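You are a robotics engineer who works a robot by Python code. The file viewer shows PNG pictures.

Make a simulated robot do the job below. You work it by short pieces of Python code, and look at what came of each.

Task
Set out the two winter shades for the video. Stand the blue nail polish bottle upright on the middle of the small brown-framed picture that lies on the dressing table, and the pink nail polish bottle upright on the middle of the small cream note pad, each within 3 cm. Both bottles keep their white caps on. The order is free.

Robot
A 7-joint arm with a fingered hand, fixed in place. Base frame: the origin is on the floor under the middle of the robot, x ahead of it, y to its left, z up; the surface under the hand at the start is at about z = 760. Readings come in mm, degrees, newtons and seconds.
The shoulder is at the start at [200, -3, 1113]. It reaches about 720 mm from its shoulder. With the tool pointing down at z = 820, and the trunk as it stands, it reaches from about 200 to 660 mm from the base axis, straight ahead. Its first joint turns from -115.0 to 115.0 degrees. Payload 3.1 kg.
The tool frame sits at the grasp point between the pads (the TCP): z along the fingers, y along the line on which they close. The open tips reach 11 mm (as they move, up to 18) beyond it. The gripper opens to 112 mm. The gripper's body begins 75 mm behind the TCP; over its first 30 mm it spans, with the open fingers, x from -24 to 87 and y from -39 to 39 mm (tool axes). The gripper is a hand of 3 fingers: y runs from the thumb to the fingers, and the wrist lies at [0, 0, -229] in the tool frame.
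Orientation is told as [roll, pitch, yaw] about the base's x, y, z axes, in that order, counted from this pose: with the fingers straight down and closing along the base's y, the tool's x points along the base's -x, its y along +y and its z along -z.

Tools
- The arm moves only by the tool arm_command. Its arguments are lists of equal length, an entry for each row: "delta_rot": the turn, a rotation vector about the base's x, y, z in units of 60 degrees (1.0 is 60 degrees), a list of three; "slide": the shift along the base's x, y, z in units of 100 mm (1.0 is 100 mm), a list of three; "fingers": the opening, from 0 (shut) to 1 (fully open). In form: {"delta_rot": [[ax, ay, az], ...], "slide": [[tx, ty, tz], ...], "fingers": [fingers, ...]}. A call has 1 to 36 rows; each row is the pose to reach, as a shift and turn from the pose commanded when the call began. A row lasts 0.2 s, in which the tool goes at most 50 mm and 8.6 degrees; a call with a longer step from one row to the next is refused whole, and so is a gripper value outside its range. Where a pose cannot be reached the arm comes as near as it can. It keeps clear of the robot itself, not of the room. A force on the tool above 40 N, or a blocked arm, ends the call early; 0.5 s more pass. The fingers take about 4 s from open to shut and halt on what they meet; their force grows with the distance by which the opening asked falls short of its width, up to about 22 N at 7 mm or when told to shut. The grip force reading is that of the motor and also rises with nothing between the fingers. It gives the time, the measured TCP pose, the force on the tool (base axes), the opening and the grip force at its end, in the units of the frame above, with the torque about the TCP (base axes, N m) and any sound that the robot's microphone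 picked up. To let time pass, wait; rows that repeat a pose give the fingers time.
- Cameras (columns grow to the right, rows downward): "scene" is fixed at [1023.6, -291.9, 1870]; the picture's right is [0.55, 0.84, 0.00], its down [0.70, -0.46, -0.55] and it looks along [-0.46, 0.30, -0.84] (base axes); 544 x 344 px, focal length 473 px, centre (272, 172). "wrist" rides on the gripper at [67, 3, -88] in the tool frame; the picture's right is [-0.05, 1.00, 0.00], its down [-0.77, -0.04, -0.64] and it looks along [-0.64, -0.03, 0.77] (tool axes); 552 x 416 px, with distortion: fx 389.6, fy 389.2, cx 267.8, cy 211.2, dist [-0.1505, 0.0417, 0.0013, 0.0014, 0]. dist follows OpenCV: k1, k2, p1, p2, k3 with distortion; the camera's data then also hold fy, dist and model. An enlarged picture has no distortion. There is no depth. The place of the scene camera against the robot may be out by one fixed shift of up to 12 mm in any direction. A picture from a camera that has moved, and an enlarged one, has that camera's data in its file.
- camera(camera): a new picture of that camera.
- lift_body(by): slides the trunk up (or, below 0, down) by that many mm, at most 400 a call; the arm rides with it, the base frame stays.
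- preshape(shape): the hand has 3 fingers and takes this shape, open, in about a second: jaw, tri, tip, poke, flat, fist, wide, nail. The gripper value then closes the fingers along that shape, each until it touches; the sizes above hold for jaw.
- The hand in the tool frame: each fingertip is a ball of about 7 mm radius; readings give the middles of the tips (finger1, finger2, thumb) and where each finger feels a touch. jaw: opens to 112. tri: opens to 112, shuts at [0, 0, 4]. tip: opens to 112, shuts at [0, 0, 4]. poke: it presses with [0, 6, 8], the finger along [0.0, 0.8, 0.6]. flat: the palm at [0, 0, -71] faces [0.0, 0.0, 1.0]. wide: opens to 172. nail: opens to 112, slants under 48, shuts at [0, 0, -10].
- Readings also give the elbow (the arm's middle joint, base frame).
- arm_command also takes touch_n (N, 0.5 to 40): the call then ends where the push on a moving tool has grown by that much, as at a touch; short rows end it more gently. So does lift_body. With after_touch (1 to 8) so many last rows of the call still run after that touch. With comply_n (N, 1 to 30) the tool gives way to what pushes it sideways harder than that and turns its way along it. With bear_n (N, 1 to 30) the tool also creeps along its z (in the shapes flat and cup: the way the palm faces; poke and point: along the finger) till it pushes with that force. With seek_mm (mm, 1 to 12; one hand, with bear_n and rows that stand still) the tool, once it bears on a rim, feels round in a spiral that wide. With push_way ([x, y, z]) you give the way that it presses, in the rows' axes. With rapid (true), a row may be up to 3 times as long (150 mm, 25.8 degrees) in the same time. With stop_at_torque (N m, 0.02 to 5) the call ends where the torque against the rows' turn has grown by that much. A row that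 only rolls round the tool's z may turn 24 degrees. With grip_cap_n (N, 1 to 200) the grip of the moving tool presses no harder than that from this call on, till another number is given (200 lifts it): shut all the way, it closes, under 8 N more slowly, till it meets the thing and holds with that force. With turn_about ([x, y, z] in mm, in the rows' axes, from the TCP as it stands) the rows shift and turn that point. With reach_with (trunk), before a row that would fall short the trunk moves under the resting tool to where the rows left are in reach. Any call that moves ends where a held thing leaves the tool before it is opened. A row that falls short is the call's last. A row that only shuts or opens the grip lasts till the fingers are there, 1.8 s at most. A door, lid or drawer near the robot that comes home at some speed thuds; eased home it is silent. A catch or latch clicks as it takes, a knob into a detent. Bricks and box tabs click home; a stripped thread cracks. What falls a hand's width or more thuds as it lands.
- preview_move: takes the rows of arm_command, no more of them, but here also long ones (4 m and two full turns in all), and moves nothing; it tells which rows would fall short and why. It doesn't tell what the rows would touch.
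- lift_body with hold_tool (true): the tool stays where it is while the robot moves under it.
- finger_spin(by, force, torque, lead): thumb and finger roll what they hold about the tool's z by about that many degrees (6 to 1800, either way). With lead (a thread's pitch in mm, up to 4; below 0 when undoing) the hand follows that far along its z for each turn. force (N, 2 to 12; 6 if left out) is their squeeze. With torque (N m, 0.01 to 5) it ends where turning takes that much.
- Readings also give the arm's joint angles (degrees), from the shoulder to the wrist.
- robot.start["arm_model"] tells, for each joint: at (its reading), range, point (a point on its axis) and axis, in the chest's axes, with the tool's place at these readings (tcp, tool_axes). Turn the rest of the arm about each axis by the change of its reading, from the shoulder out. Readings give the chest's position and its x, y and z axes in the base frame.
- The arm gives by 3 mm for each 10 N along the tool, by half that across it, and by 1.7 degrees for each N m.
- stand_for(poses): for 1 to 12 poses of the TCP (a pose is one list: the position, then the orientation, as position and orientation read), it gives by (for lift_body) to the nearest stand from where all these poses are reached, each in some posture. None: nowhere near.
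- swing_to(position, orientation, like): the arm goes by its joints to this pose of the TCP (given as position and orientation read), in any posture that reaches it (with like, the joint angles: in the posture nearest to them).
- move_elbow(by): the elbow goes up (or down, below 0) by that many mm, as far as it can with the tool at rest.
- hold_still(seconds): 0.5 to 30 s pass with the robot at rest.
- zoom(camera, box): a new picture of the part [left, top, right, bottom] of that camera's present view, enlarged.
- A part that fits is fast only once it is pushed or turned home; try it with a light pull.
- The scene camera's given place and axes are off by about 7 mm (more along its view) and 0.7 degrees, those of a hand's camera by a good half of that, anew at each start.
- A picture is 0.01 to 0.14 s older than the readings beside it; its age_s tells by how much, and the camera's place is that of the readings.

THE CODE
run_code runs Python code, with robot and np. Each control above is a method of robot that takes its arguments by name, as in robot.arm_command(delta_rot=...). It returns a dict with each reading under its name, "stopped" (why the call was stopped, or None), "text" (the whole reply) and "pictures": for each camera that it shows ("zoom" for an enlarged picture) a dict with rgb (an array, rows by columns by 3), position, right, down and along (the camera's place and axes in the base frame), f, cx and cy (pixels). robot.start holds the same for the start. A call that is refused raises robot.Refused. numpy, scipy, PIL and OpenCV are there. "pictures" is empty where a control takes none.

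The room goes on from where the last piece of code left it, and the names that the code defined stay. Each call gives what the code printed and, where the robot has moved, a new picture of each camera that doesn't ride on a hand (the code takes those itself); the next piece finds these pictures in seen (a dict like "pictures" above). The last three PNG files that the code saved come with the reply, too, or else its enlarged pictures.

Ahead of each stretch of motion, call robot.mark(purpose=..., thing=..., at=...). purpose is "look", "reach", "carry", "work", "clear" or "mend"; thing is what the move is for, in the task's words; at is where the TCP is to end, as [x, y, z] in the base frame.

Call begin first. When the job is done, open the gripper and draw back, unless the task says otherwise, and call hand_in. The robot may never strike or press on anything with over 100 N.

Request:
begin()

```text
The code runs in /workdir/runs/start0.
t: 0.0
position: [399.6, 138.9, 1078.5]
orientation: [0.0, 0.1, 0.1]
contact_force: [0.0, 0.2, 0.8]
ft_torque: [0.0, -0.02, -0.03]
finger_gap: 111.7
grip_force: 0.0
shape: jaw
fingertips: [[9.9, 62.0, 5.1], [-9.4, 62.0, 4.7], [0.7, -62.4, 3.7]]
joint angles: [1.5, -36.8, -2.9, 116.9, 0.0, 66.0, -54.7]
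elbow: [217.0, 9.5, 1369.5]
trunk travel left (down, up): [-710.0, 280.0]
chest position: [1.1, 2.1, 1133.1]
chest axes: [[1.0, -0.0002, -0.0011], [0.0002, 1.0, -0.0014], [0.0011, 0.0014, 1.0]]
at 0 s; pictures: scene
```

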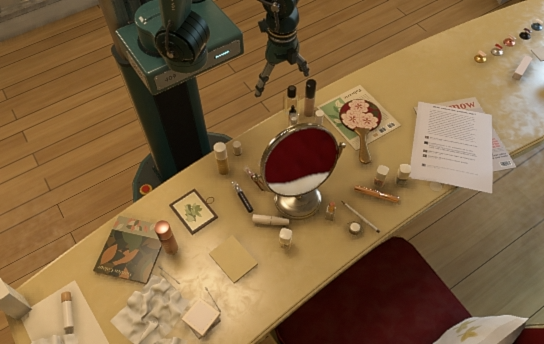

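```python
from PIL import Image
import json
print({k:v for k,v in robot.start.items() if k not in ('pictures','text')})
sc=robot.camera(camera='scene')['pictures']['scene']
print({k:v for k,v in sc.items() if k!='rgb'})
w=robot.camera(camera='wrist')['pictures']['wrist']
print({k:v for k,v in w.items() if k!='rgb'})
Image.fromarray(sc['rgb']).resize((1632,1032),Image.LANCZOS).save('sc.png')
Image.fromarray(w['rgb']).resize((1104,832),Image.LANCZOS).save('w.png')
```

```text
{'stopped': None, 't': 0.0, 'position': [399.6, 138.9, 1078.5], 'orientation': [0.0, 0.1, 0.1], 'contact_force': [0.0, 0.2, 0.8], 'ft_torque': [0.0, -0.02, -0.03], 'finger_gap': 111.7, 'grip_force': 0.0, 'shape': 'jaw', 'fingertips': [[9.9, 62.0, 5.1], [-9.4, 62.0, 4.7], [0.7, -62.4, 3.7]], 'joint angles': [1.5, -36.8, -2.9, 116.9, 0.0, 66.0, -54.7], 'elbow': [217.0, 9.5, 1369.5], 'trunk travel left (down, up)': [-710.0, 280.0], 'chest position': [1.1, 2.1, 1133.1], 'chest axes': [[1.0, -0.0002, -0.0011], [0.0002, 1.0, -0.0014], [0.0011, 0.0014, 1.0]], 'arm_model': {'at': [1.46, -36.79, -2.92, 116.89, 0.03, 66.0, -54.69], 'range': [[-112.0, 112.0], [-135.0, 135.0], [-18.0, 155.0], [2.0, 147.0], [-164.0, 164.0], [-115.0, 115.0], [-172.0, 172.0]], 'point': [[58.8, -1.5, -99.8], [198.7, -5.2, -19.7], [198.7, -5.2, 0.3], [215.8, 6.8, 237.3], [281.1, 53.1, 238.4], [396.3, 134.8, 175.9], [396.4, 135.0, 105.9]], 'axis': [[0.0011, 0.0014, -1.0], [0.0011, 0.0014, -1.0], [-0.5783, 0.8159, 0.0005], [-0.5783, 0.8159, 0.0005], [0.7459, 0.529, -0.4047], [-0.5781, 0.816, 0.001], [0.0012, 0.0021, -1.0]], 'slides': [False, False, False, False, False, False, False], 'tcp': [396.6, 135.3, -52.8], 'tool_axes': [[-1.0, -0.0001, -0.0012], [-0.0001, 1.0, 0.0021], [0.0012, 0.0021, -1.0]]}}
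{'position': array([1023.6, -291.9, 1870. ]), 'right': array([0.5496, 0.8354, 0.    ]), 'down': array([ 0.6979, -0.4592, -0.5496]), 'along': array([-0.4592,  0.3021, -0.8354]), 'f': 472.6, 'cx': 272.0, 'cy': 172.0, 'age_s': 0.037}
{'position': array([ 330.8,  141.1, 1167.7]), 'right': array([ 4.790e-02,  9.989e-01, -3.000e-04]), 'down': array([ 0.7721, -0.0367,  0.6344]), 'along': array([ 0.6337, -0.0307, -0.773 ]), 'f': 389.6, 'cx': 267.8, 'cy': 211.2, 'fy': 389.2, 'dist': array([-0.1505,  0.0417,  0.0013,  0.0014,  0.    ]), 'model': 'radial', 'age_s': 0.045}
at 0 s; pictures: sc.png, w.png
```

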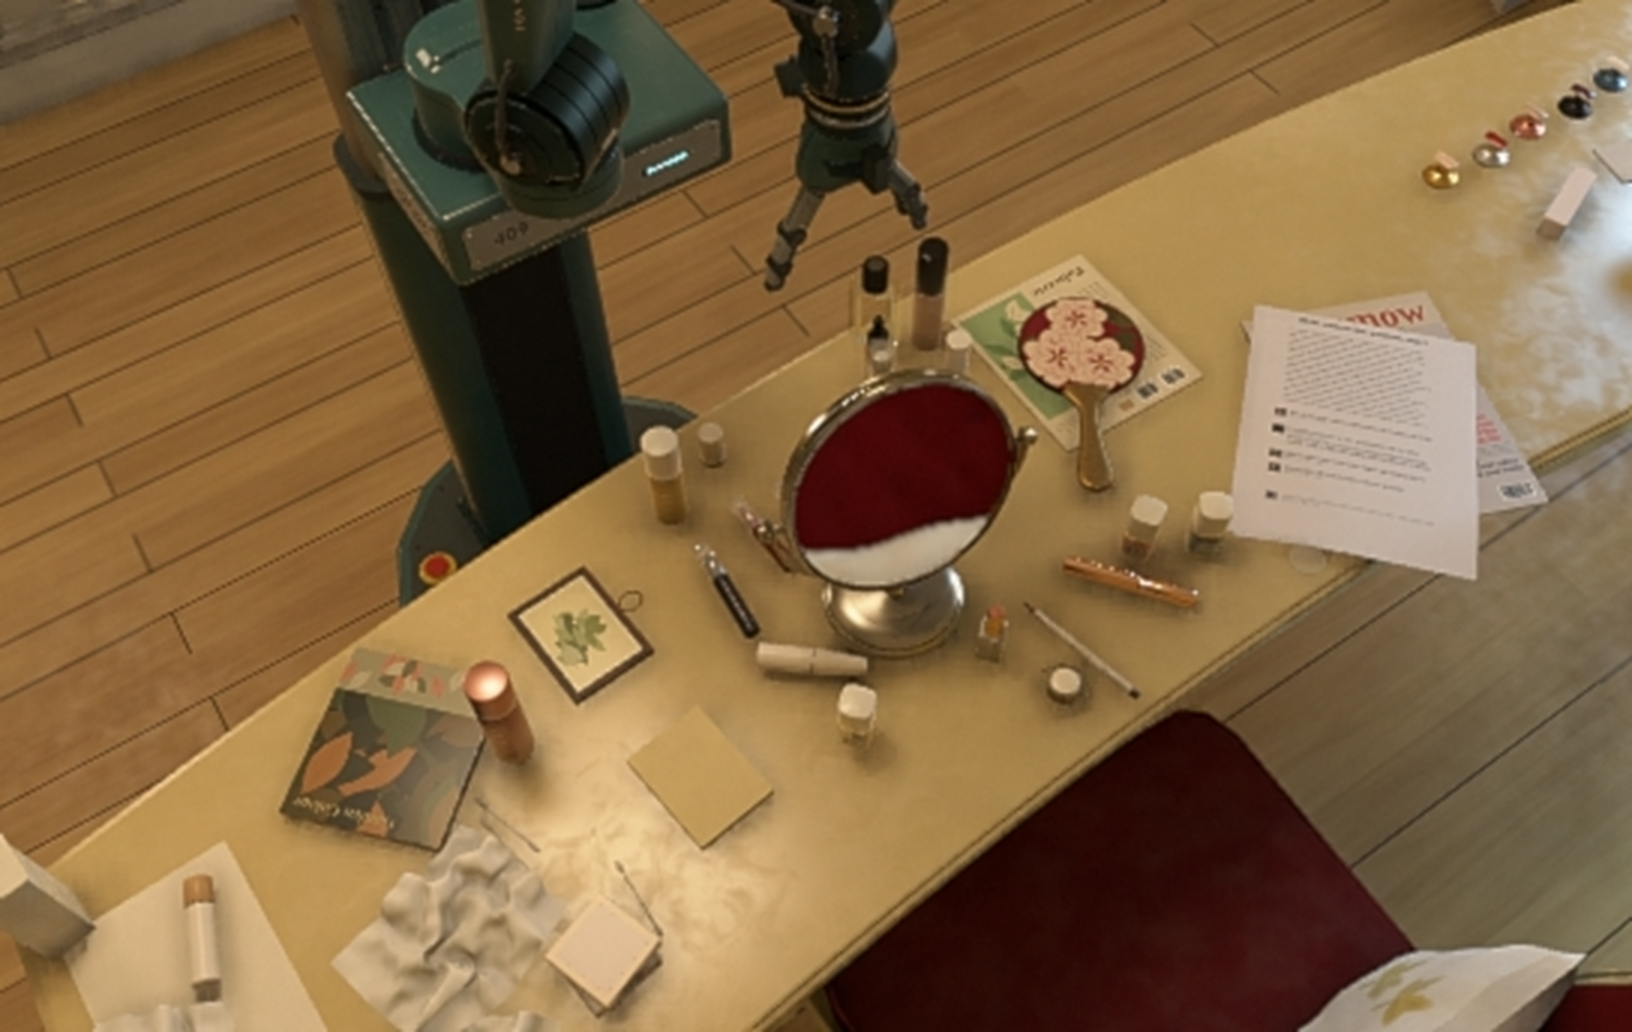

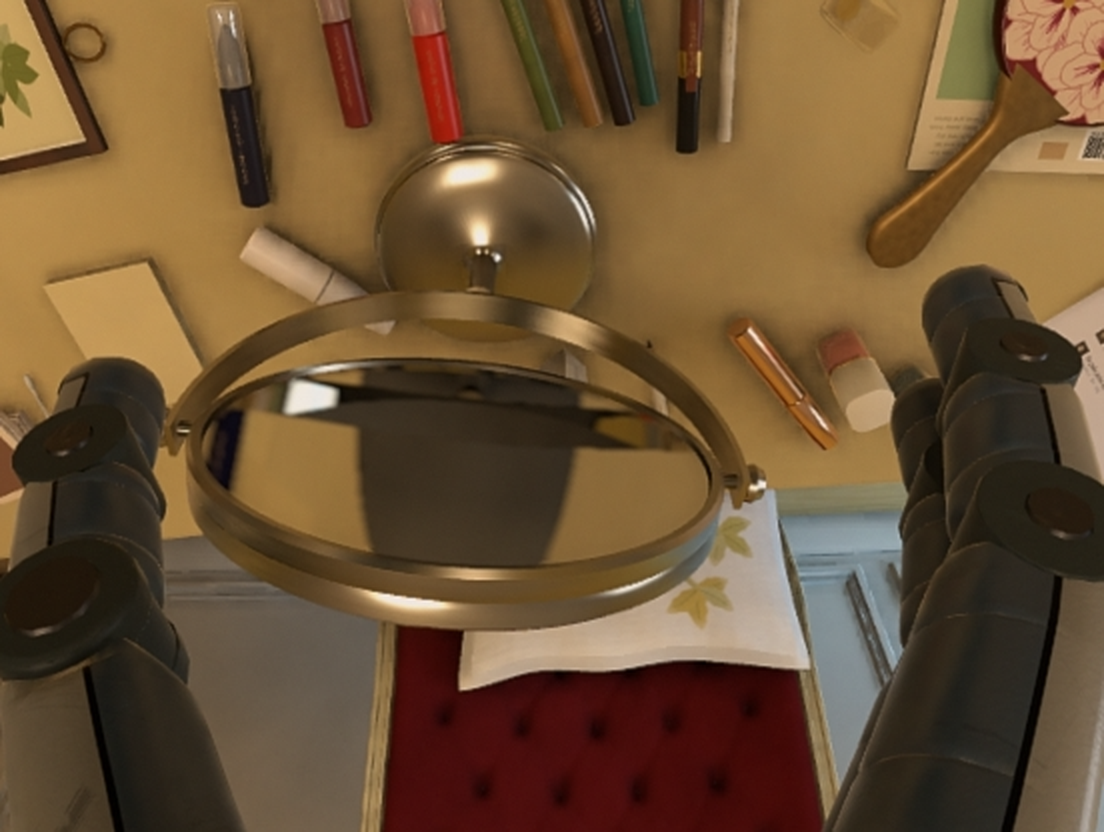

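```python
def zm(cam,box,name):
    z=robot.zoom(camera=cam,box=box)['pictures']['zoom']
    im=Image.fromarray(z['rgb']); print(im.size,{k:v for k,v in z.items() if k!='rgb'})
    im.resize((im.width*2,im.height*2),Image.LANCZOS).save(name)
    return z
z1=zm('scene',[345,150,435,207],'z1.png')
z2=zm('scene',[160,180,310,290],'z2.png')
z3=zm('wrist',[350,130,480,240],'z3.png')
```

```text
(544, 344) {'position': array([1023.6, -291.9, 1870. ]), 'right': array([0.5496, 0.8354, 0.    ]), 'down': array([ 0.6979, -0.4592, -0.5496]), 'along': array([-0.4592,  0.3021, -0.8354]), 'f': 2852.0, 'cx': -440.1, 'cy': 132.8, 'age_s': 0.037}
(544, 344) {'position': array([1023.6, -291.9, 1870. ]), 'right': array([0.5496, 0.8354, 0.    ]), 'down': array([ 0.6979, -0.4592, -0.5496]), 'along': array([-0.4592,  0.3021, -0.8354]), 'f': 1477.8, 'cx': 387.7, 'cy': -25.0, 'age_s': 0.037}
(552, 417) {'position': array([ 330.8,  141.1, 1167.7]), 'right': array([ 4.790e-02,  9.989e-01, -3.000e-04]), 'down': array([ 0.7721, -0.0367,  0.6344]), 'along': array([ 0.6337, -0.0307, -0.773 ]), 'f': 1404.9, 'cx': -275.5, 'cy': 309.1, 'age_s': 0.045}
at 0 s; pictures: z1.png, z2.png, z3.png
```

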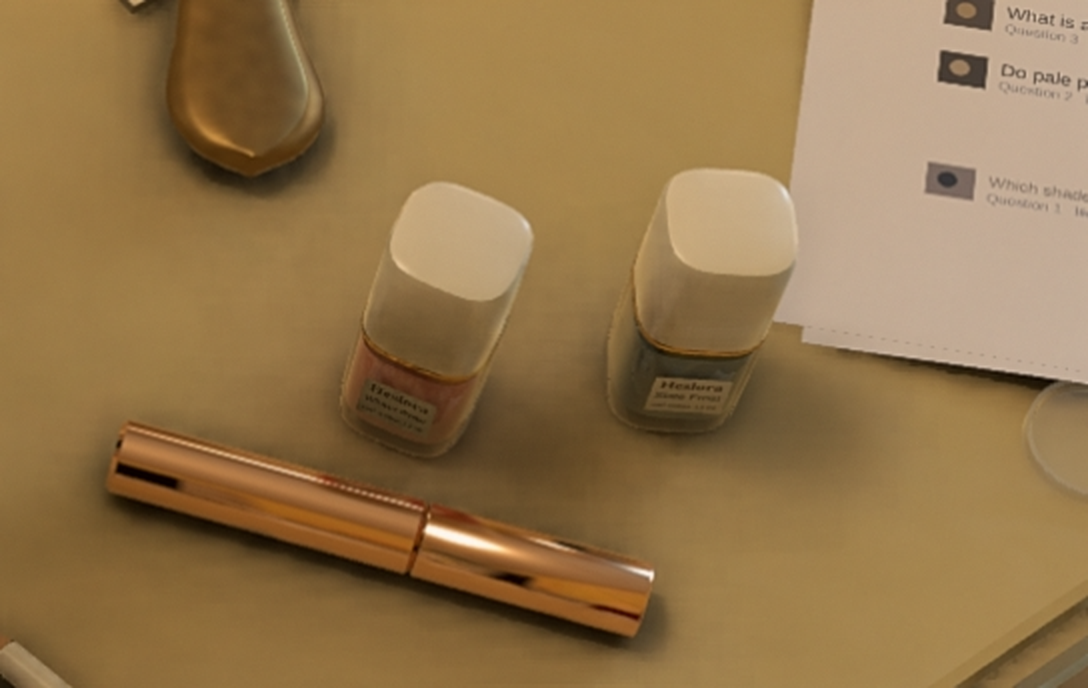

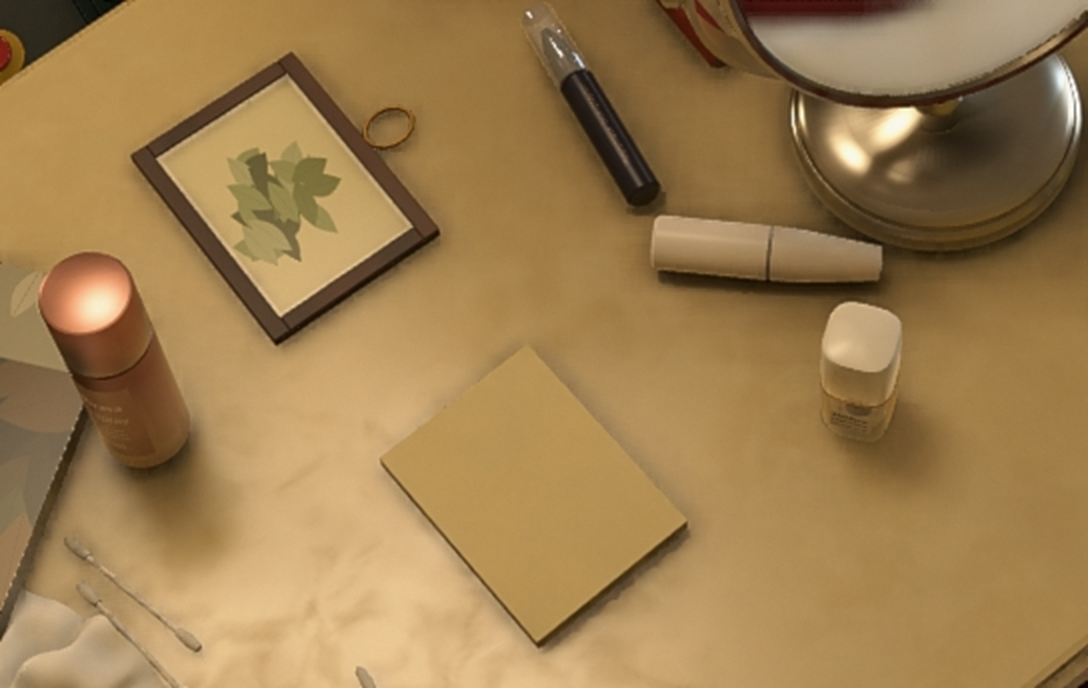

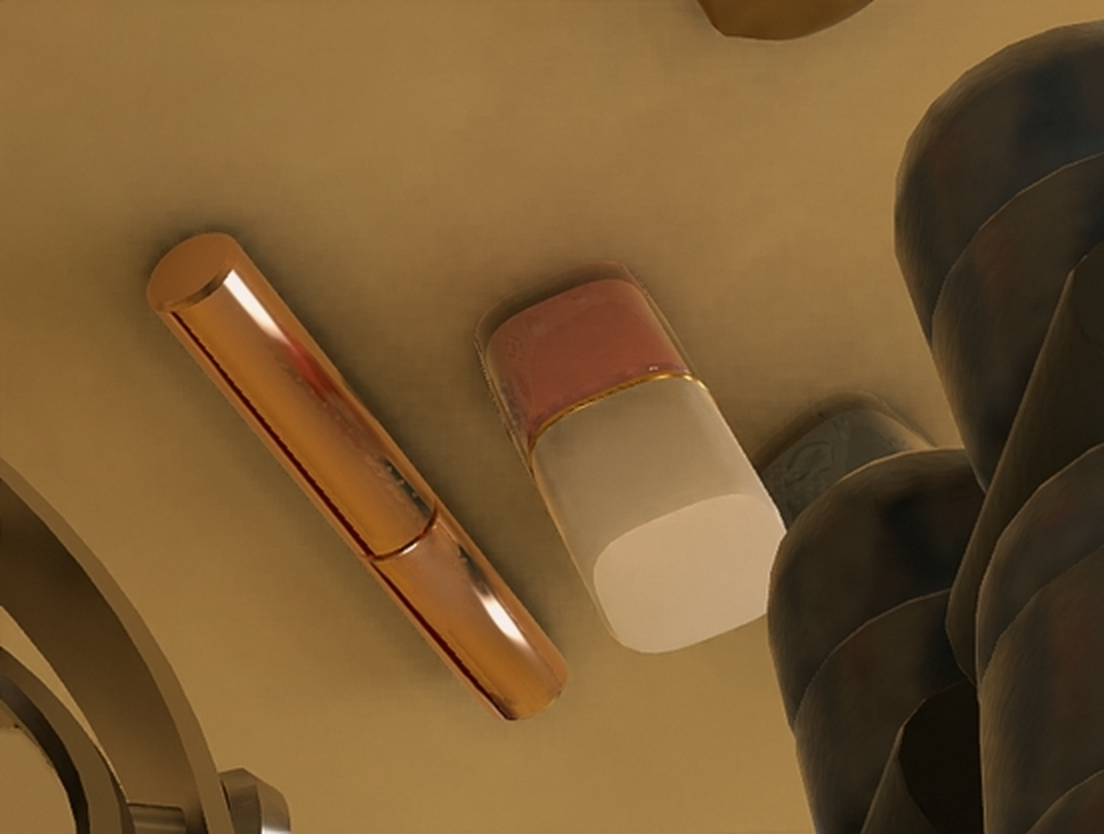

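```python
z4=zm('scene',[265,195,375,265],'z4.png')
z5=zm('scene',[200,70,350,185],'z5.png')
z6=zm('scene',[130,250,280,344],'z6.png')
```

```text
(544, 344) {'position': array([1023.6, -291.9, 1870. ]), 'right': array([0.5496, 0.8354, 0.    ]), 'down': array([ 0.6979, -0.4592, -0.5496]), 'along': array([-0.4592,  0.3021, -0.8354]), 'f': 2322.3, 'cx': 36.1, 'cy': -113.0, 'age_s': 0.037}
(544, 344) {'position': array([1023.6, -291.9, 1870. ]), 'right': array([0.5496, 0.8354, 0.    ]), 'down': array([ 0.6979, -0.4592, -0.5496]), 'along': array([-0.4592,  0.3021, -0.8354]), 'f': 1413.6, 'cx': 263.0, 'cy': 305.1, 'age_s': 0.037}
(544, 344) {'position': array([1023.6, -291.9, 1870. ]), 'right': array([0.5496, 0.8354, 0.    ]), 'down': array([ 0.6979, -0.4592, -0.5496]), 'along': array([-0.4592,  0.3021, -0.8354]), 'f': 1713.8, 'cx': 515.0, 'cy': -279.8, 'age_s': 0.037}
at 0 s; pictures: z4.png, z5.png, z6.png
```

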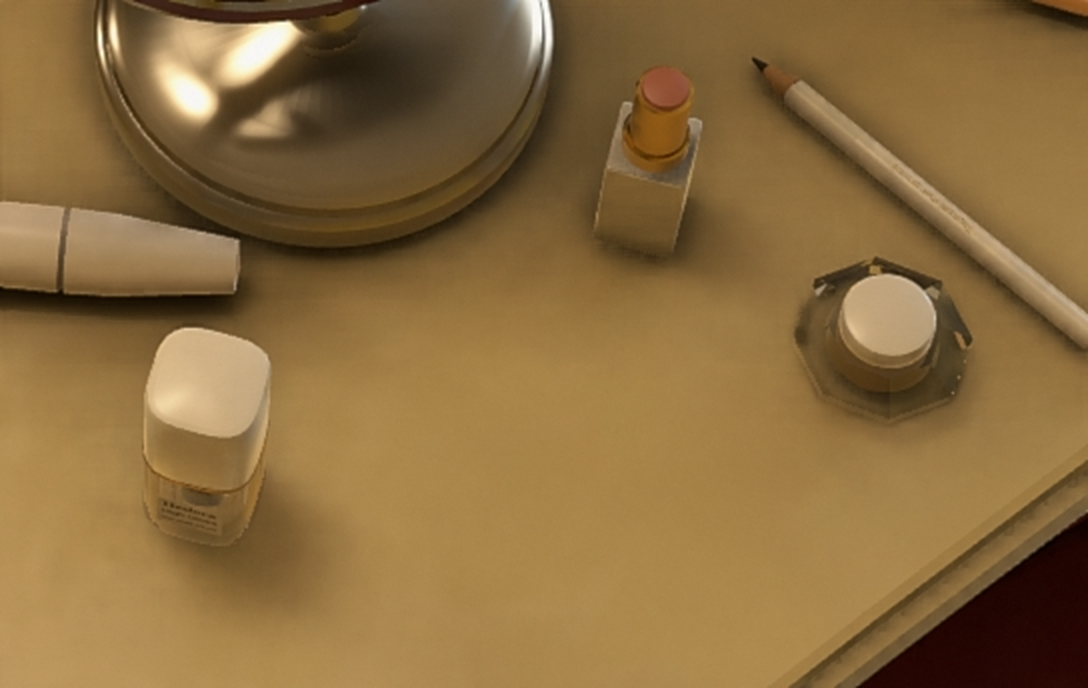

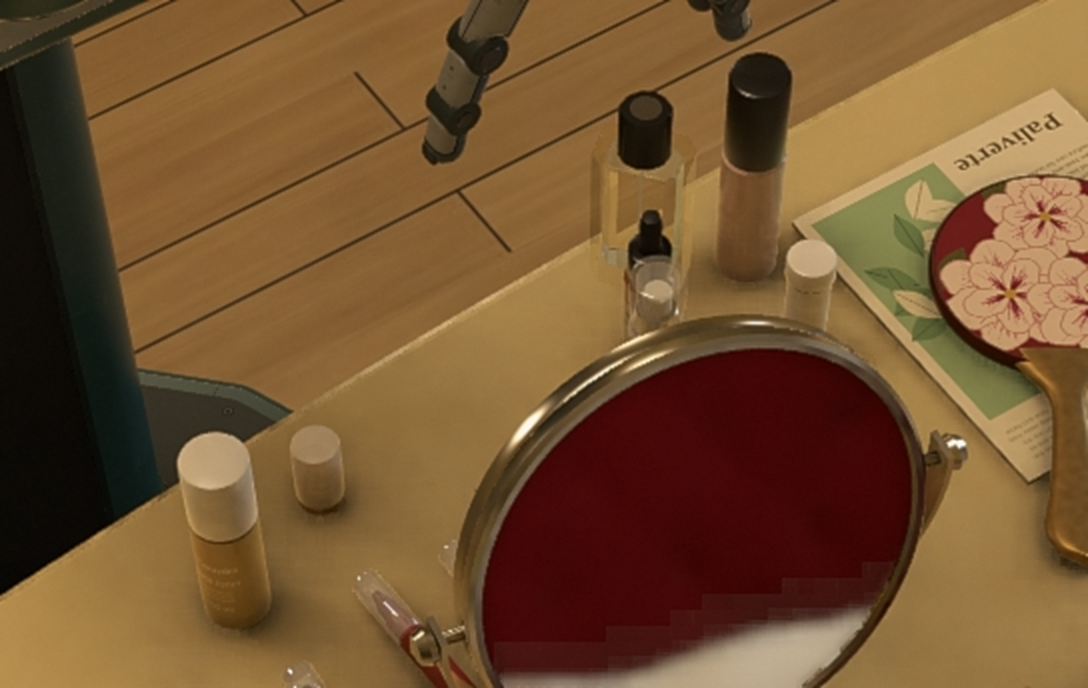

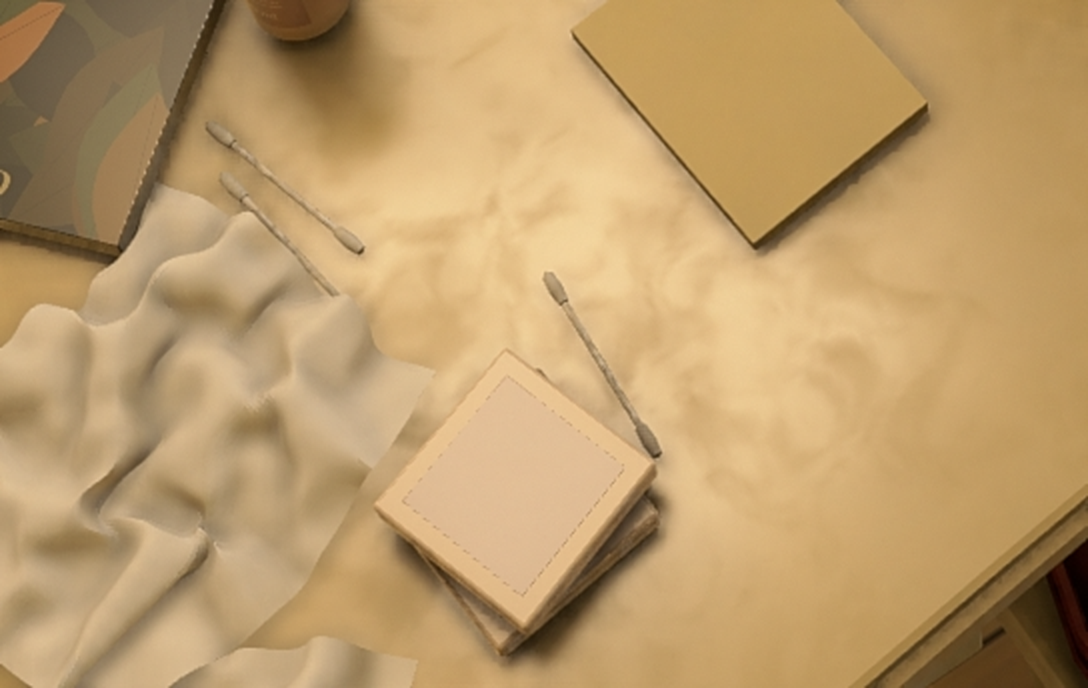

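```python
import cv2
def ray(p,u,v):
    if 'dist' in p and p.get('dist') is not None:
        K=np.array([[p['f'],0,p['cx']],[0,p['fy'],p['cy']],[0,0,1]])
        x,y=cv2.undistortPoints(np.array([[[u,v]]],float),K,np.array(p['dist'],float))[0,0]
    else:
        x=(u-p['cx'])/p['f']; y=(v-p['cy'])/p['f']
    d=np.array(p['along'])+x*np.array(p['right'])+y*np.array(p['down'])
    return np.array(p['position'],float),d/np.linalg.norm(d)
def onz(p,u,v,z):
    o,d=ray(p,u,v); return o+d*(z-o[2])/d[2]
def tri(*rs):
    A=np.zeros((3,3));b=np.zeros(3)
    for o,d in rs:
        M=np.eye(3)-np.outer(d,d);A+=M;b+=M@o
    X=np.linalg.solve(A,b)
    return X,[round(float(np.linalg.norm(np.cross(X-o,d))),1) for o,d in rs]
def proj(p,X):
    X=np.atleast_2d(np.array(X,float))-p['position']
    c=np.c_[X@p['right'],X@p['down'],X@p['along']]
    if 'dist' in p and p.get('dist') is not None:
        K=np.array([[p['f'],0,p['cx']],[0,p['fy'],p['cy']],[0,0,1]])
        return cv2.projectPoints(c,np.zeros(3),np.zeros(3),K,np.array(p['dist'],float))[0][:,0]
    return np.c_[p['cx']+p['f']*c[:,0]/c[:,2],p['cy']+p['f']*c[:,1]/c[:,2]]
np.set_printoptions(precision=1,suppress=True)
h=lambda p,u,v: ray(p,u/2,v/2)
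print('pad corner top',tri(h(z2,528,345),h(w,150,260)))
print('pad corner left',tri(h(z2,381,458),h(w,46,285)))
print('frame corner right',tri(h(z2,439,231),h(w,106,149)))
print('ring',tri(h(z2,389,127),h(w,85,42)))
print('pink top',tri(h(z1,462,241),h(z3,692,572)))
print('mirror knob R',tri(h(z5,953,450),h(w,756,483)))
print('mirror knob L',tri(h(z5,424,648),h(w,168,430)))
print('pencil tip',tri(h(z4,753,58),h(w,649,342)))
print('handle tip',tri(h(z1,250,160),h(w,876,262)))
for n,(u,v) in dict(a=(528,345),b=(381,458),c=(539,640),d=(687,522)).items(): print('pad',onz(z2,u/2,v/2,766))
for n,(u,v) in dict(a=(292,52),b=(132,154),c=(277,341),d=(439,231)).items(): print('frame',onz(z2,u/2,v/2,766))
```

```text
pad corner top (array([523.5, -89.1, 773.4]), [4.5, 4.5])
pad corner left (array([ 533.9, -162.9,  773.4]), [4.0, 4.0])
frame corner right (array([456.6, -92.8, 771.7]), [4.6, 4.6])
ring (array([400.9, -85.2, 771.2]), [4.2, 4.2])
pink top (array([609.4, 325. , 831.3]), [6.3, 6.3])
mirror knob R (array([547.9, 222.7, 948.8]), [5.0, 5.0])
mirror knob L (array([508.5,  -4.1, 949.4]), [3.3, 3.3])
pencil tip (array([598.1, 202.9, 771.8]), [5.9, 5.9])
handle tip (array([543.4, 331.7, 777.5]), [5.9, 5.9])
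pad [523.2 -84.4 766. ]
pad [ 533.7 -159.3  766. ]
pad [ 633.8 -145.2  766. ]
pad [624.4 -71.2 766. ]
frame [345.2 -98.6 766. ]
frame [ 352.8 -180.   766. ]
frame [ 464.9 -169.7  766. ]
frame [457.2 -88.7 766. ]
at 0 s; pictures: none, as the robot has not moved
```

```python
H=lambda p,u,v,z: onz(p,u/2,v/2,z)
# offsets scene vs wrist on things near the table
for n,a,b,z in [('pad1',(z2,528,345),(w,150,260),765),('pad2',(z2,381,458),(w,46,285),765),('frame',(z2,439,231),(w,106,149),766),('ring',(z2,389,127),(w,85,42),763),('pencil',(z4,753,58),(w,649,342),764),('pinktop',(z1,462,241),(z3,692,572),825)]:
    print(n,H(*a,z),H(*b,z),H(*b,z)-H(*a,z))
def az(a,b): d=b-a; return round(float(np.degrees(np.arctan2(d[1],d[0]))),1),round(float(np.linalg.norm(d)),1)
print('pink top outline scene'); 
for uv in [(391,245),(403,269),(450,293),(480,300),(505,289),(530,250),(530,222),(480,193),(440,182),(415,195)]: print(H(z1,*uv,828))
print('pink front',az(H(z1,405,270,828),H(z1,465,298,828)),'blue front',az(H(z1,695,270,828),H(z1,765,275,828)))
print('pink ring',az(H(z1,370,346,795),H(z1,440,378,795)),'blue ring',az(H(z1,660,349,795),H(z1,735,355,795)))
print('wrist pink near edge',az(H(z3,620,535,825),H(z3,720,496,825)),az(H(z3,665,651,825),H(z3,760,619,825)))
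print('blue top',H(z1,731,221,828),'pink top',H(z1,462,241,828))
print('mascara scene',H(z1,118,460,768),H(z1,645,603,768),' wrist',H(z3,192,272,768),H(z3,535,690,768))
# heights of near face
b=H(z3,545,283,760); print('pink near bottom',b)
for uv in [(600,398),(665,514)]:
    o,d=h(z3,*uv); t=((b-o)[:2]@d[:2])/(d[:2]@d[:2]); print(o+t*d)
# mirror rim
print('mirror top',tri(h(z5,640,340),h(w,455,612)))
print('tall bottles',H(z5,748,265,760),H(z5,640,262,760),H(z5,237,605,760),H(z2,150,430,760))
def height(p,base,u,v):
    o,d=h(p,u,v); t=((base-o)[:2]@d[:2])/(d[:2]@d[:2]); return o+t*d
print(height(z5,H(z5,748,260,760),760,77),height(z5,H(z5,237,600,760),214,462),height(z2,H(z2,150,430,760),88,293))
```

```text
pad1 [522.8 -84.2 765. ] [525.  -97.9 765. ] [  2.2 -13.6   0. ]
pad2 [ 533.3 -159.2  765. ] [ 535.9 -172.9  765. ] [  2.6 -13.8   0. ]
frame [457.2 -88.7 766. ] [ 455.6 -100.1  766. ] [ -1.6 -11.4   0. ]
ring [399.9 -81.1 763. ] [399.6 -93.4 763. ] [ -0.3 -12.3   0. ]
pencil [596.  212.7 764. ] [600.5 198.4 764. ] [  4.5 -14.3   0. ]
pinktop [606.  336.2 825. ] [611.7 321.2 825. ] [  5.7 -14.9   0. ]
pink top outline scene
[599.5 320.7 828. ]
[605.7 318.7 828. ]
[616.2 323.2 828. ]
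[621.2 327.5 828. ]
[622.  333.9 828. ]
[617.2 345.2 828. ]
[611.6 350.1 828. ]
[599.7 346.  828. ]
[592.6 340.6 828. ]
[592.2 333.7 828. ]
pink front (25.7, 14.2) blue front (51.7, 15.1)
pink ring (26.5, 16.8) blue ring (51.2, 16.6)
wrist pink near edge (116.8, 15.2) (113.9, 14.7)
blue top [635.7 387.2 828. ] pink top [607.2 334.3 828. ]
mascara scene [585.9 266.3 768. ] [679.6 340.8 768. ]  wrist [589.6 252.8 768. ] [685.6 328.3 768. ]
pink near bottom [599.9 315.6 760. ]
[600.5 314.6 793.3]
[600.5 314.7 824.4]
mirror top (array([ 492.9,  110.5, 1044.6]), [2.1, 2.1])
tall bottles [299.4 320.3 760. ] [267.4 275.4 760. ] [336.3  -2.5 760. ] [ 468.8 -231.   760. ]
[294.8 320.  892. ] [333.5  -1.7 869.7] [ 468.7 -232.1  884. ]
at 0 s; pictures: none, as the robot has not moved
```

```python
from scipy.spatial.transform import Rotation as Rot, Slerp
z7=zm('scene',[200,0,360,101],'z7.png')
z8=zm('scene',[90,0,260,107],'z8.png')
R0=np.diag([-1.,1,-1])
def ori(azm,tilt,roll=0): return Rot.from_euler('xyz',[roll,-tilt,azm],degrees=True)
print(ori(26,25).as_matrix()@R0*10)
for nm,p,a,t in [('pink',[611,321,790],26,15),('pink',[611,321,790],26,20),('pink',[611,321,790],26,25),('blue',[637,371,790],51,25),('blue',[637,371,790],51,30),('blue',[637,371,790],42,25),('blue',[637,371,790],42,28),('blue',[637,371,790],42,32),('pad',[581,-130,795],-5,20),('frame',[404,-147,795],-20,28)]:
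    r=robot.stand_for(poses=[p+[0,-t,a]]); print(nm,a,t,r['text'])
```

```text
(544, 344) {'position': array([1023.6, -291.9, 1870. ]), 'right': array([0.5, 0.8, 0. ]), 'down': array([ 0.7, -0.5, -0.5]), 'along': array([-0.5,  0.3, -0.8]), 'f': 1606.7, 'cx': 244.8, 'cy': 584.8, 'age_s': 0.037}
(544, 344) {'position': array([1023.6, -291.9, 1870. ]), 'right': array([0.5, 0.8, 0. ]), 'down': array([ 0.7, -0.5, -0.5]), 'along': array([-0.5,  0.3, -0.8]), 'f': 1512.2, 'cx': 582.4, 'cy': 550.4, 'age_s': 0.037}
[[-8.1 -4.4  3.8]
 [-4.   9.   1.9]
 [-4.2  0.  -9.1]]
pink 26 15 by: None
pink 26 20 by: -100.0
pink 26 25 by: -100.0
blue 51 25 by: None
blue 51 30 by: None
blue 42 25 by: None
blue 42 28 by: None
blue 42 32 by: -100.0
pad -5 20 by: 0.0
frame -20 28 by: 0.0
at 0 s; pictures: scene, z7.png, z8.png
```

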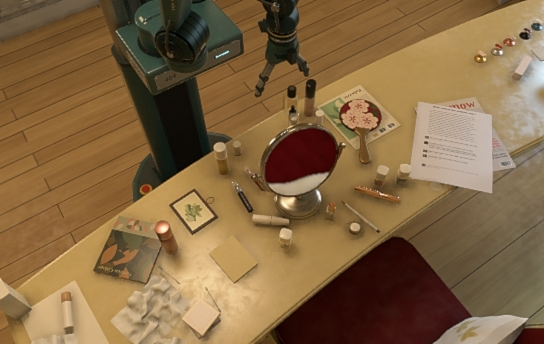

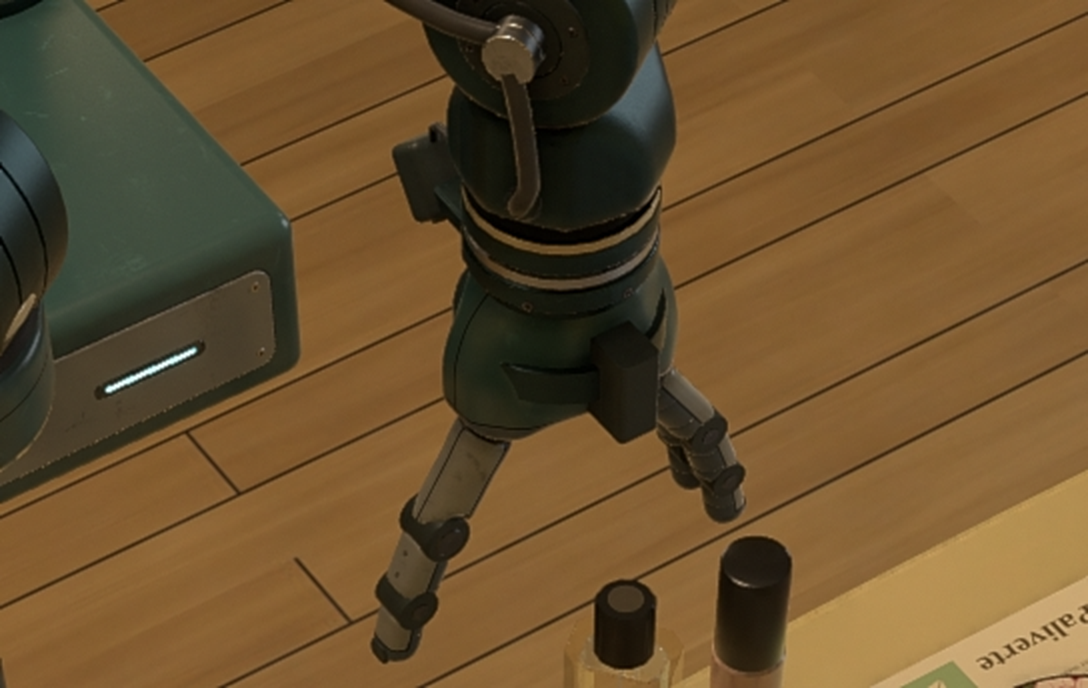

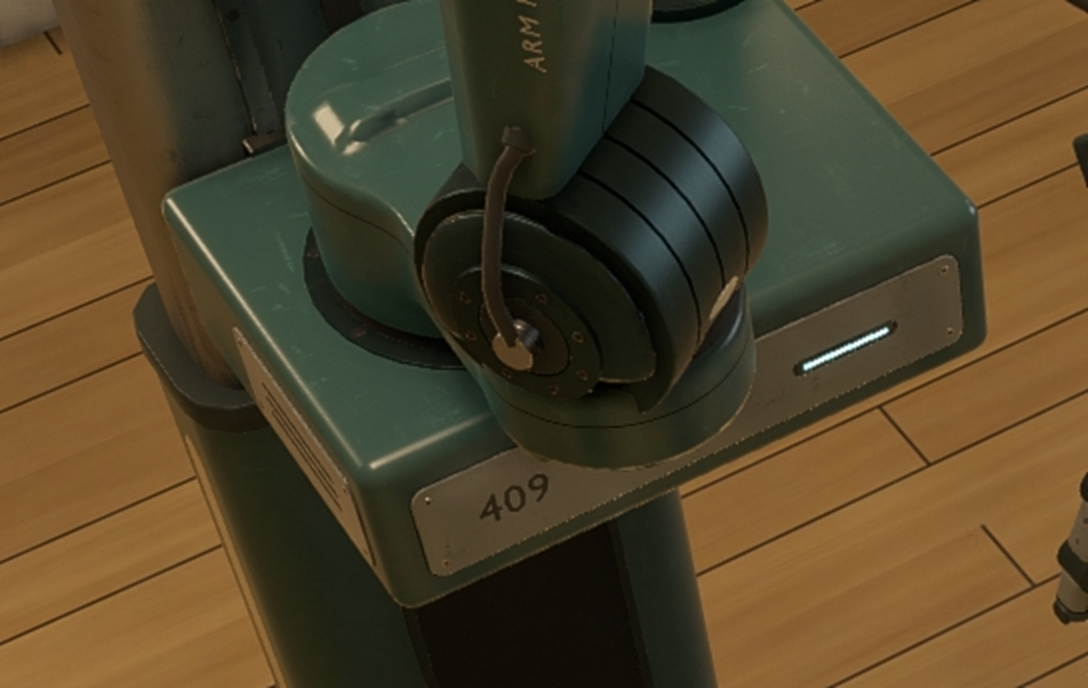

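```python
AM=robot.start['arm_model']
P0=np.array(AM['point']);AX=np.array(AM['axis']);AX/=np.linalg.norm(AX,axis=1)[:,None];Q0=np.array(AM['at'])
def fk(q,chest):
    Rm=np.eye(3);t=np.zeros(3);pts=[];axs=[]
    for i in range(7):
        pts.append(Rm@P0[i]+t);axs.append(Rm@AX[i])
        Ri=Rot.from_rotvec(AX[i]*np.radians(q[i]-Q0[i])).as_matrix()
        t=Rm@(P0[i]-Ri@P0[i])+t;Rm=Rm@Ri
    return np.array(pts)+chest,np.array(axs),Rm@np.array(AM['tcp'])+t+chest,Rm@np.array(AM['tool_axes']).T
cur_p=np.array(robot.start['position']);cur_R=Rot.from_euler('xyz',robot.start['orientation'],degrees=True)
def rows(poses,p0,r0):
    return dict(delta_rot=[list(map(float,(r*r0.inv()).as_rotvec(degrees=True)/60)) for p,r,f in poses],slide=[list(map(float,(np.array(p)-p0)/100)) for p,r,f in poses],fingers=[float(f) for p,r,f in poses])
for up in (100,140):
  for a,t in [(42,22),(42,25),(42,28),(42,31),(33,28),(33,31),(33,34)]:
    p=np.array([637,371,790+up]);wr=p+ori(a,t).apply([0,0,229])
    r=robot.preview_move(**rows([([480,300,1050],ori(a*.7,t*.7),.5),(p,ori(a,t),.5)],cur_p,cur_R))
    print(up,a,t,round(np.hypot(wr[0]-60,wr[1])),r['text'].replace('\n',' | ')[:330])
print(r.keys())
```

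```text
100 42 22 601 every row is in reach | fingertips at the last pose, as now bent (base frame): [[588.0, 411.0, 883.0], [602.0, 423.0, 890.0], [679.0, 323.0, 887.0]]
100 42 25 591 every row is in reach | fingertips at the last pose, as now bent (base frame): [[589.0, 411.0, 882.0], [602.0, 423.0, 891.0], [679.0, 324.0, 887.0]]
100 42 28 580 every row is in reach | fingertips at the last pose, as now bent (base frame): [[589.0, 411.0, 882.0], [602.0, 423.0, 891.0], [679.0, 324.0, 888.0]]
100 42 31 570 every row is in reach | fingertips at the last pose, as now bent (base frame): [[590.0, 412.0, 882.0], [602.0, 423.0, 892.0], [679.0, 324.0, 888.0]]
100 33 28 578 every row is in reach | fingertips at the last pose, as now bent (base frame): [[596.0, 418.0, 882.0], [611.0, 427.0, 891.0], [671.0, 318.0, 888.0]]
100 33 31 568 every row is in reach | fingertips at the last pose, as now bent (base frame): [[597.0, 418.0, 882.0], [611.0, 427.0, 892.0], [671.0, 318.0, 888.0]]
100 33 34 558 every row is in reach | fingertips at the last pose, as now bent (base frame): [[597.0, 418.0, 881.0], [611.0, 427.0, 893.0], [672.0, 318.0, 888.0]]
140 42 22 601 every row is in reach | fingertips at the last pose, as now bent (base frame): [[588.0, 411.0, 923.0], [602.0, 423.0, 930.0], [679.0, 323.0, 927.0]]
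140 42 25 591 every row is in reach | fingertips at the last pose, as now bent (base frame): [[589.0, 411.0, 922.0], [602.0, 423.0, 931.0], [679.0, 324.0, 927.0]]
140 42 28 580 every row is in reach | fingertips at the last pose, as now bent (base frame): [[589.0, 411.0, 922.0], [602.0, 423.0, 931.0], [679.0, 324.0, 928.0]]
140 42 31 570 every row is in reach | fingertips at the last pose, as now bent (base frame): [[590.0, 412.0, 922.0], [602.0, 423.0, 932.0], [679.0, 324.0, 928.0]]
140 33 28 578 every row is in reach | fingertips at the last pose, as now bent (base frame): [[596.0, 418.0, 922.0], [611.0, 427.0, 931.0], [671.0, 318.0, 928.0]]
140 33 31 568 every row is in reach | fingertips at the last pose, as now bent (base frame): [[597.0, 418.0, 922.0], [611.0, 427.0, 932.0], [671.0, 318.0, 928.0]]
140 33 34 558 every row is in reach | fingertips at the last pose, as now bent (base frame): [[597.0, 418.0, 921.0], [611.0, 427.0, 933.0], [672.0, 318.0, 928.0]]
dict_keys(['stopped', 'text', 'every row is in reach', 'fingertips at the last pose, as now bent (base frame)', 'pictures'])
at 0 s; pictures: scene
```

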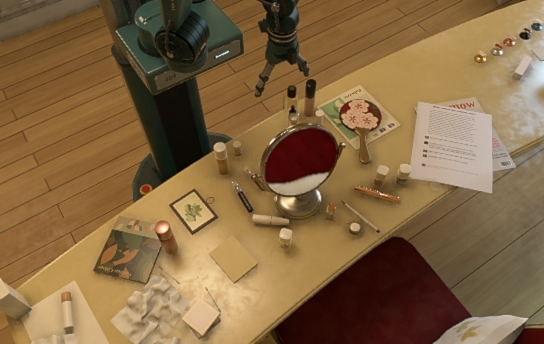

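```python
from scipy.optimize import least_squares
SH=np.array([2.,-11,0])
def shifted(p,s=SH): q=dict(p);q['position']=np.array(p['position'])+s;return q
z5s=shifted(z5);scs=shifted(sc)
kR=tri(h(z5s,953,450),h(w,756,483));kL=tri(h(z5s,424,648),h(w,163,430));print(kR,kL)
kR=kR[0];kL=kL[0]
C=(kR+kL)/2;e1=(kR-kL)/np.linalg.norm(kR-kL);fw=np.cross(e1,[0,0,1])
def rim(tl,r,off=0):
    up=np.cos(tl)*np.array([0,0,1.])-np.sin(tl)*fw;n=np.cross(e1,up)
    a=np.linspace(0,2*np.pi,200);return C+off*n+r*(np.outer(np.cos(a),e1)+np.outer(np.sin(a),up))
RIM=np.r_[rim(np.radians(20),102,5),rim(np.radians(20),102,-5)]
a=np.linspace(np.pi,2*np.pi,80);YOKE=C+111*(np.outer(np.cos(a),e1)+np.outer(np.sin(a),[0,0,1]))
MIR=np.r_[RIM,YOKE,[kR+5*e1,kL-5*e1]]
from PIL import ImageDraw
def over(p,pts,name,s=2,col='cyan'):
    im=Image.fromarray(p['rgb']);im=im.resize((im.width*s,im.height*s),Image.LANCZOS);d=ImageDraw.Draw(im)
    for u,v in proj(p,pts)*s: d.ellipse([u-1,v-1,u+1,v+1],fill=col)
    im.save(name)
over(w,MIR,'a.png');over(scs,MIR,'b.png',3)
print(MIR.max(0),MIR.min(0))
RNG=np.array(AM['range'])
def ik(p,r,chest,q0):
    Rt=r.as_matrix()@R0
    def f(q):
        _,_,t,Rm=fk(q,chest);return np.r_[t-p,Rot.from_matrix(Rm@Rt.T).as_rotvec()*300,(q-q0)*0.02]
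    s=least_squares(f,np.clip(q0,RNG[:,0]+.1,RNG[:,1]-.1),bounds=(RNG[:,0],RNG[:,1]));return s.x,np.linalg.norm(s.fun[:6])
def segd(a,b,P):
    t=np.clip((P-a)@(b-a)/((b-a)@(b-a)),0,1);return np.linalg.norm(P-a-np.outer(t,b-a),axis=1).min()
def clear(q,chest,P=None):
    P=MIR if P is None else P
    pts,axs,t,Rm=fk(q,chest)
    return np.array([segd(pts[2],pts[3],P),min(segd(pts[3],pts[4],P),segd(pts[4],pts[5],P),segd(pts[3],pts[5],P)),segd(pts[5]-1e-3,pts[5],P),segd(pts[5],t,P),segd(t+Rm@[67,0,-88],t+Rm@[0,0,-110],P)])
ch=np.array([1.1,2.1,1033.])
for nm,p,L in [('pink',[611,321,790],[(26,18),(26,22),(20,22),(26,26),(20,26)]),('blue',[637,371,790],[(51,26),(51,30),(42,26),(42,30),(36,26),(36,30),(30,27),(30,32)])]:
    for a,t in L:
        q,e=ik(np.array(p),ori(a,t),ch,np.array([-25,-10,60,40,0,50,-90.]));print(nm,a,t,q,round(e,1),clear(q,ch))
```

```text
(array([548. , 218.7, 946. ]), [0.3, 0.3]) (array([510.1, -11.5, 945.3]), [0.3, 0.3])
[ 571.9  223.6 1043.2] [486.2 -16.4 834.7]
pink 26 18 [-22.5 -10.8  62.7  62.8  -3.8  36.7 -79.9] 0.0 [146.6  80.2  90.4  75.5  91.6]
pink 26 22 [-22.7 -10.8  59.5  71.2  -6.1  27.7 -77.6] 0.0 [156.4  78.2  83.2  68.7  92.3]
pink 20 22 [-26.4  -7.2  59.6  71.1 -10.7  28.4 -68. ] 0.0 [161.6  86.4  90.   75.1  99. ]
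pink 26 26 [-26.   -6.7  56.9  78.7  -9.2  18.8 -75.3] 0.0 [166.6  75.8  78.   63.5  92.6]
pink 20 26 [-33.3   1.7  57.1  78.3 -15.2  19.8 -65.2] 0.0 [174.8  86.1  86.3  71.6  98.9]
blue 51 26 [ -17.5  -15.8   74.9   40.7   11.8   40.2 -115.1] 0.0 [114.2  61.6  88.9  87.8 112.5]
blue 51 30 [ -10.1  -24.8   72.6   47.4   15.1   32.  -116.9] 0.0 [113.5  53.8  73.8  73.3 113.3]
blue 42 26 [ -20.   -14.5   72.3   46.     5.5   36.1 -101.2] 0.0 [125.3  75.3  95.3  93.8 119.2]
blue 42 30 [ -15.2  -20.6   69.4   54.2    6.8   26.8 -101.5] 0.0 [127.7  70.5  82.4  81.6 120.3]
blue 36 26 [-22.6 -12.6  71.4  48.    0.6  34.7 -91.3] 0.0 [132.7  84.7 101.6  99.7 125.5]
blue 36 30 [-20.  -15.9  67.9  57.3   0.1  24.9 -90.2] 0.0 [137.8  82.2  90.6  89.4 126.9]
blue 30 27 [-25.  -10.7  69.9  51.6  -5.   31.9 -80.7] 0.0 [141.5  94.  106.7 104.5 133.2]
blue 30 32 [-26.6  -8.8  65.6  63.4  -8.8  19.4 -77.1] 0.0 [152.   93.8  96.1  94.6 134.9]
at 0 s; pictures: a.png, b.png
```

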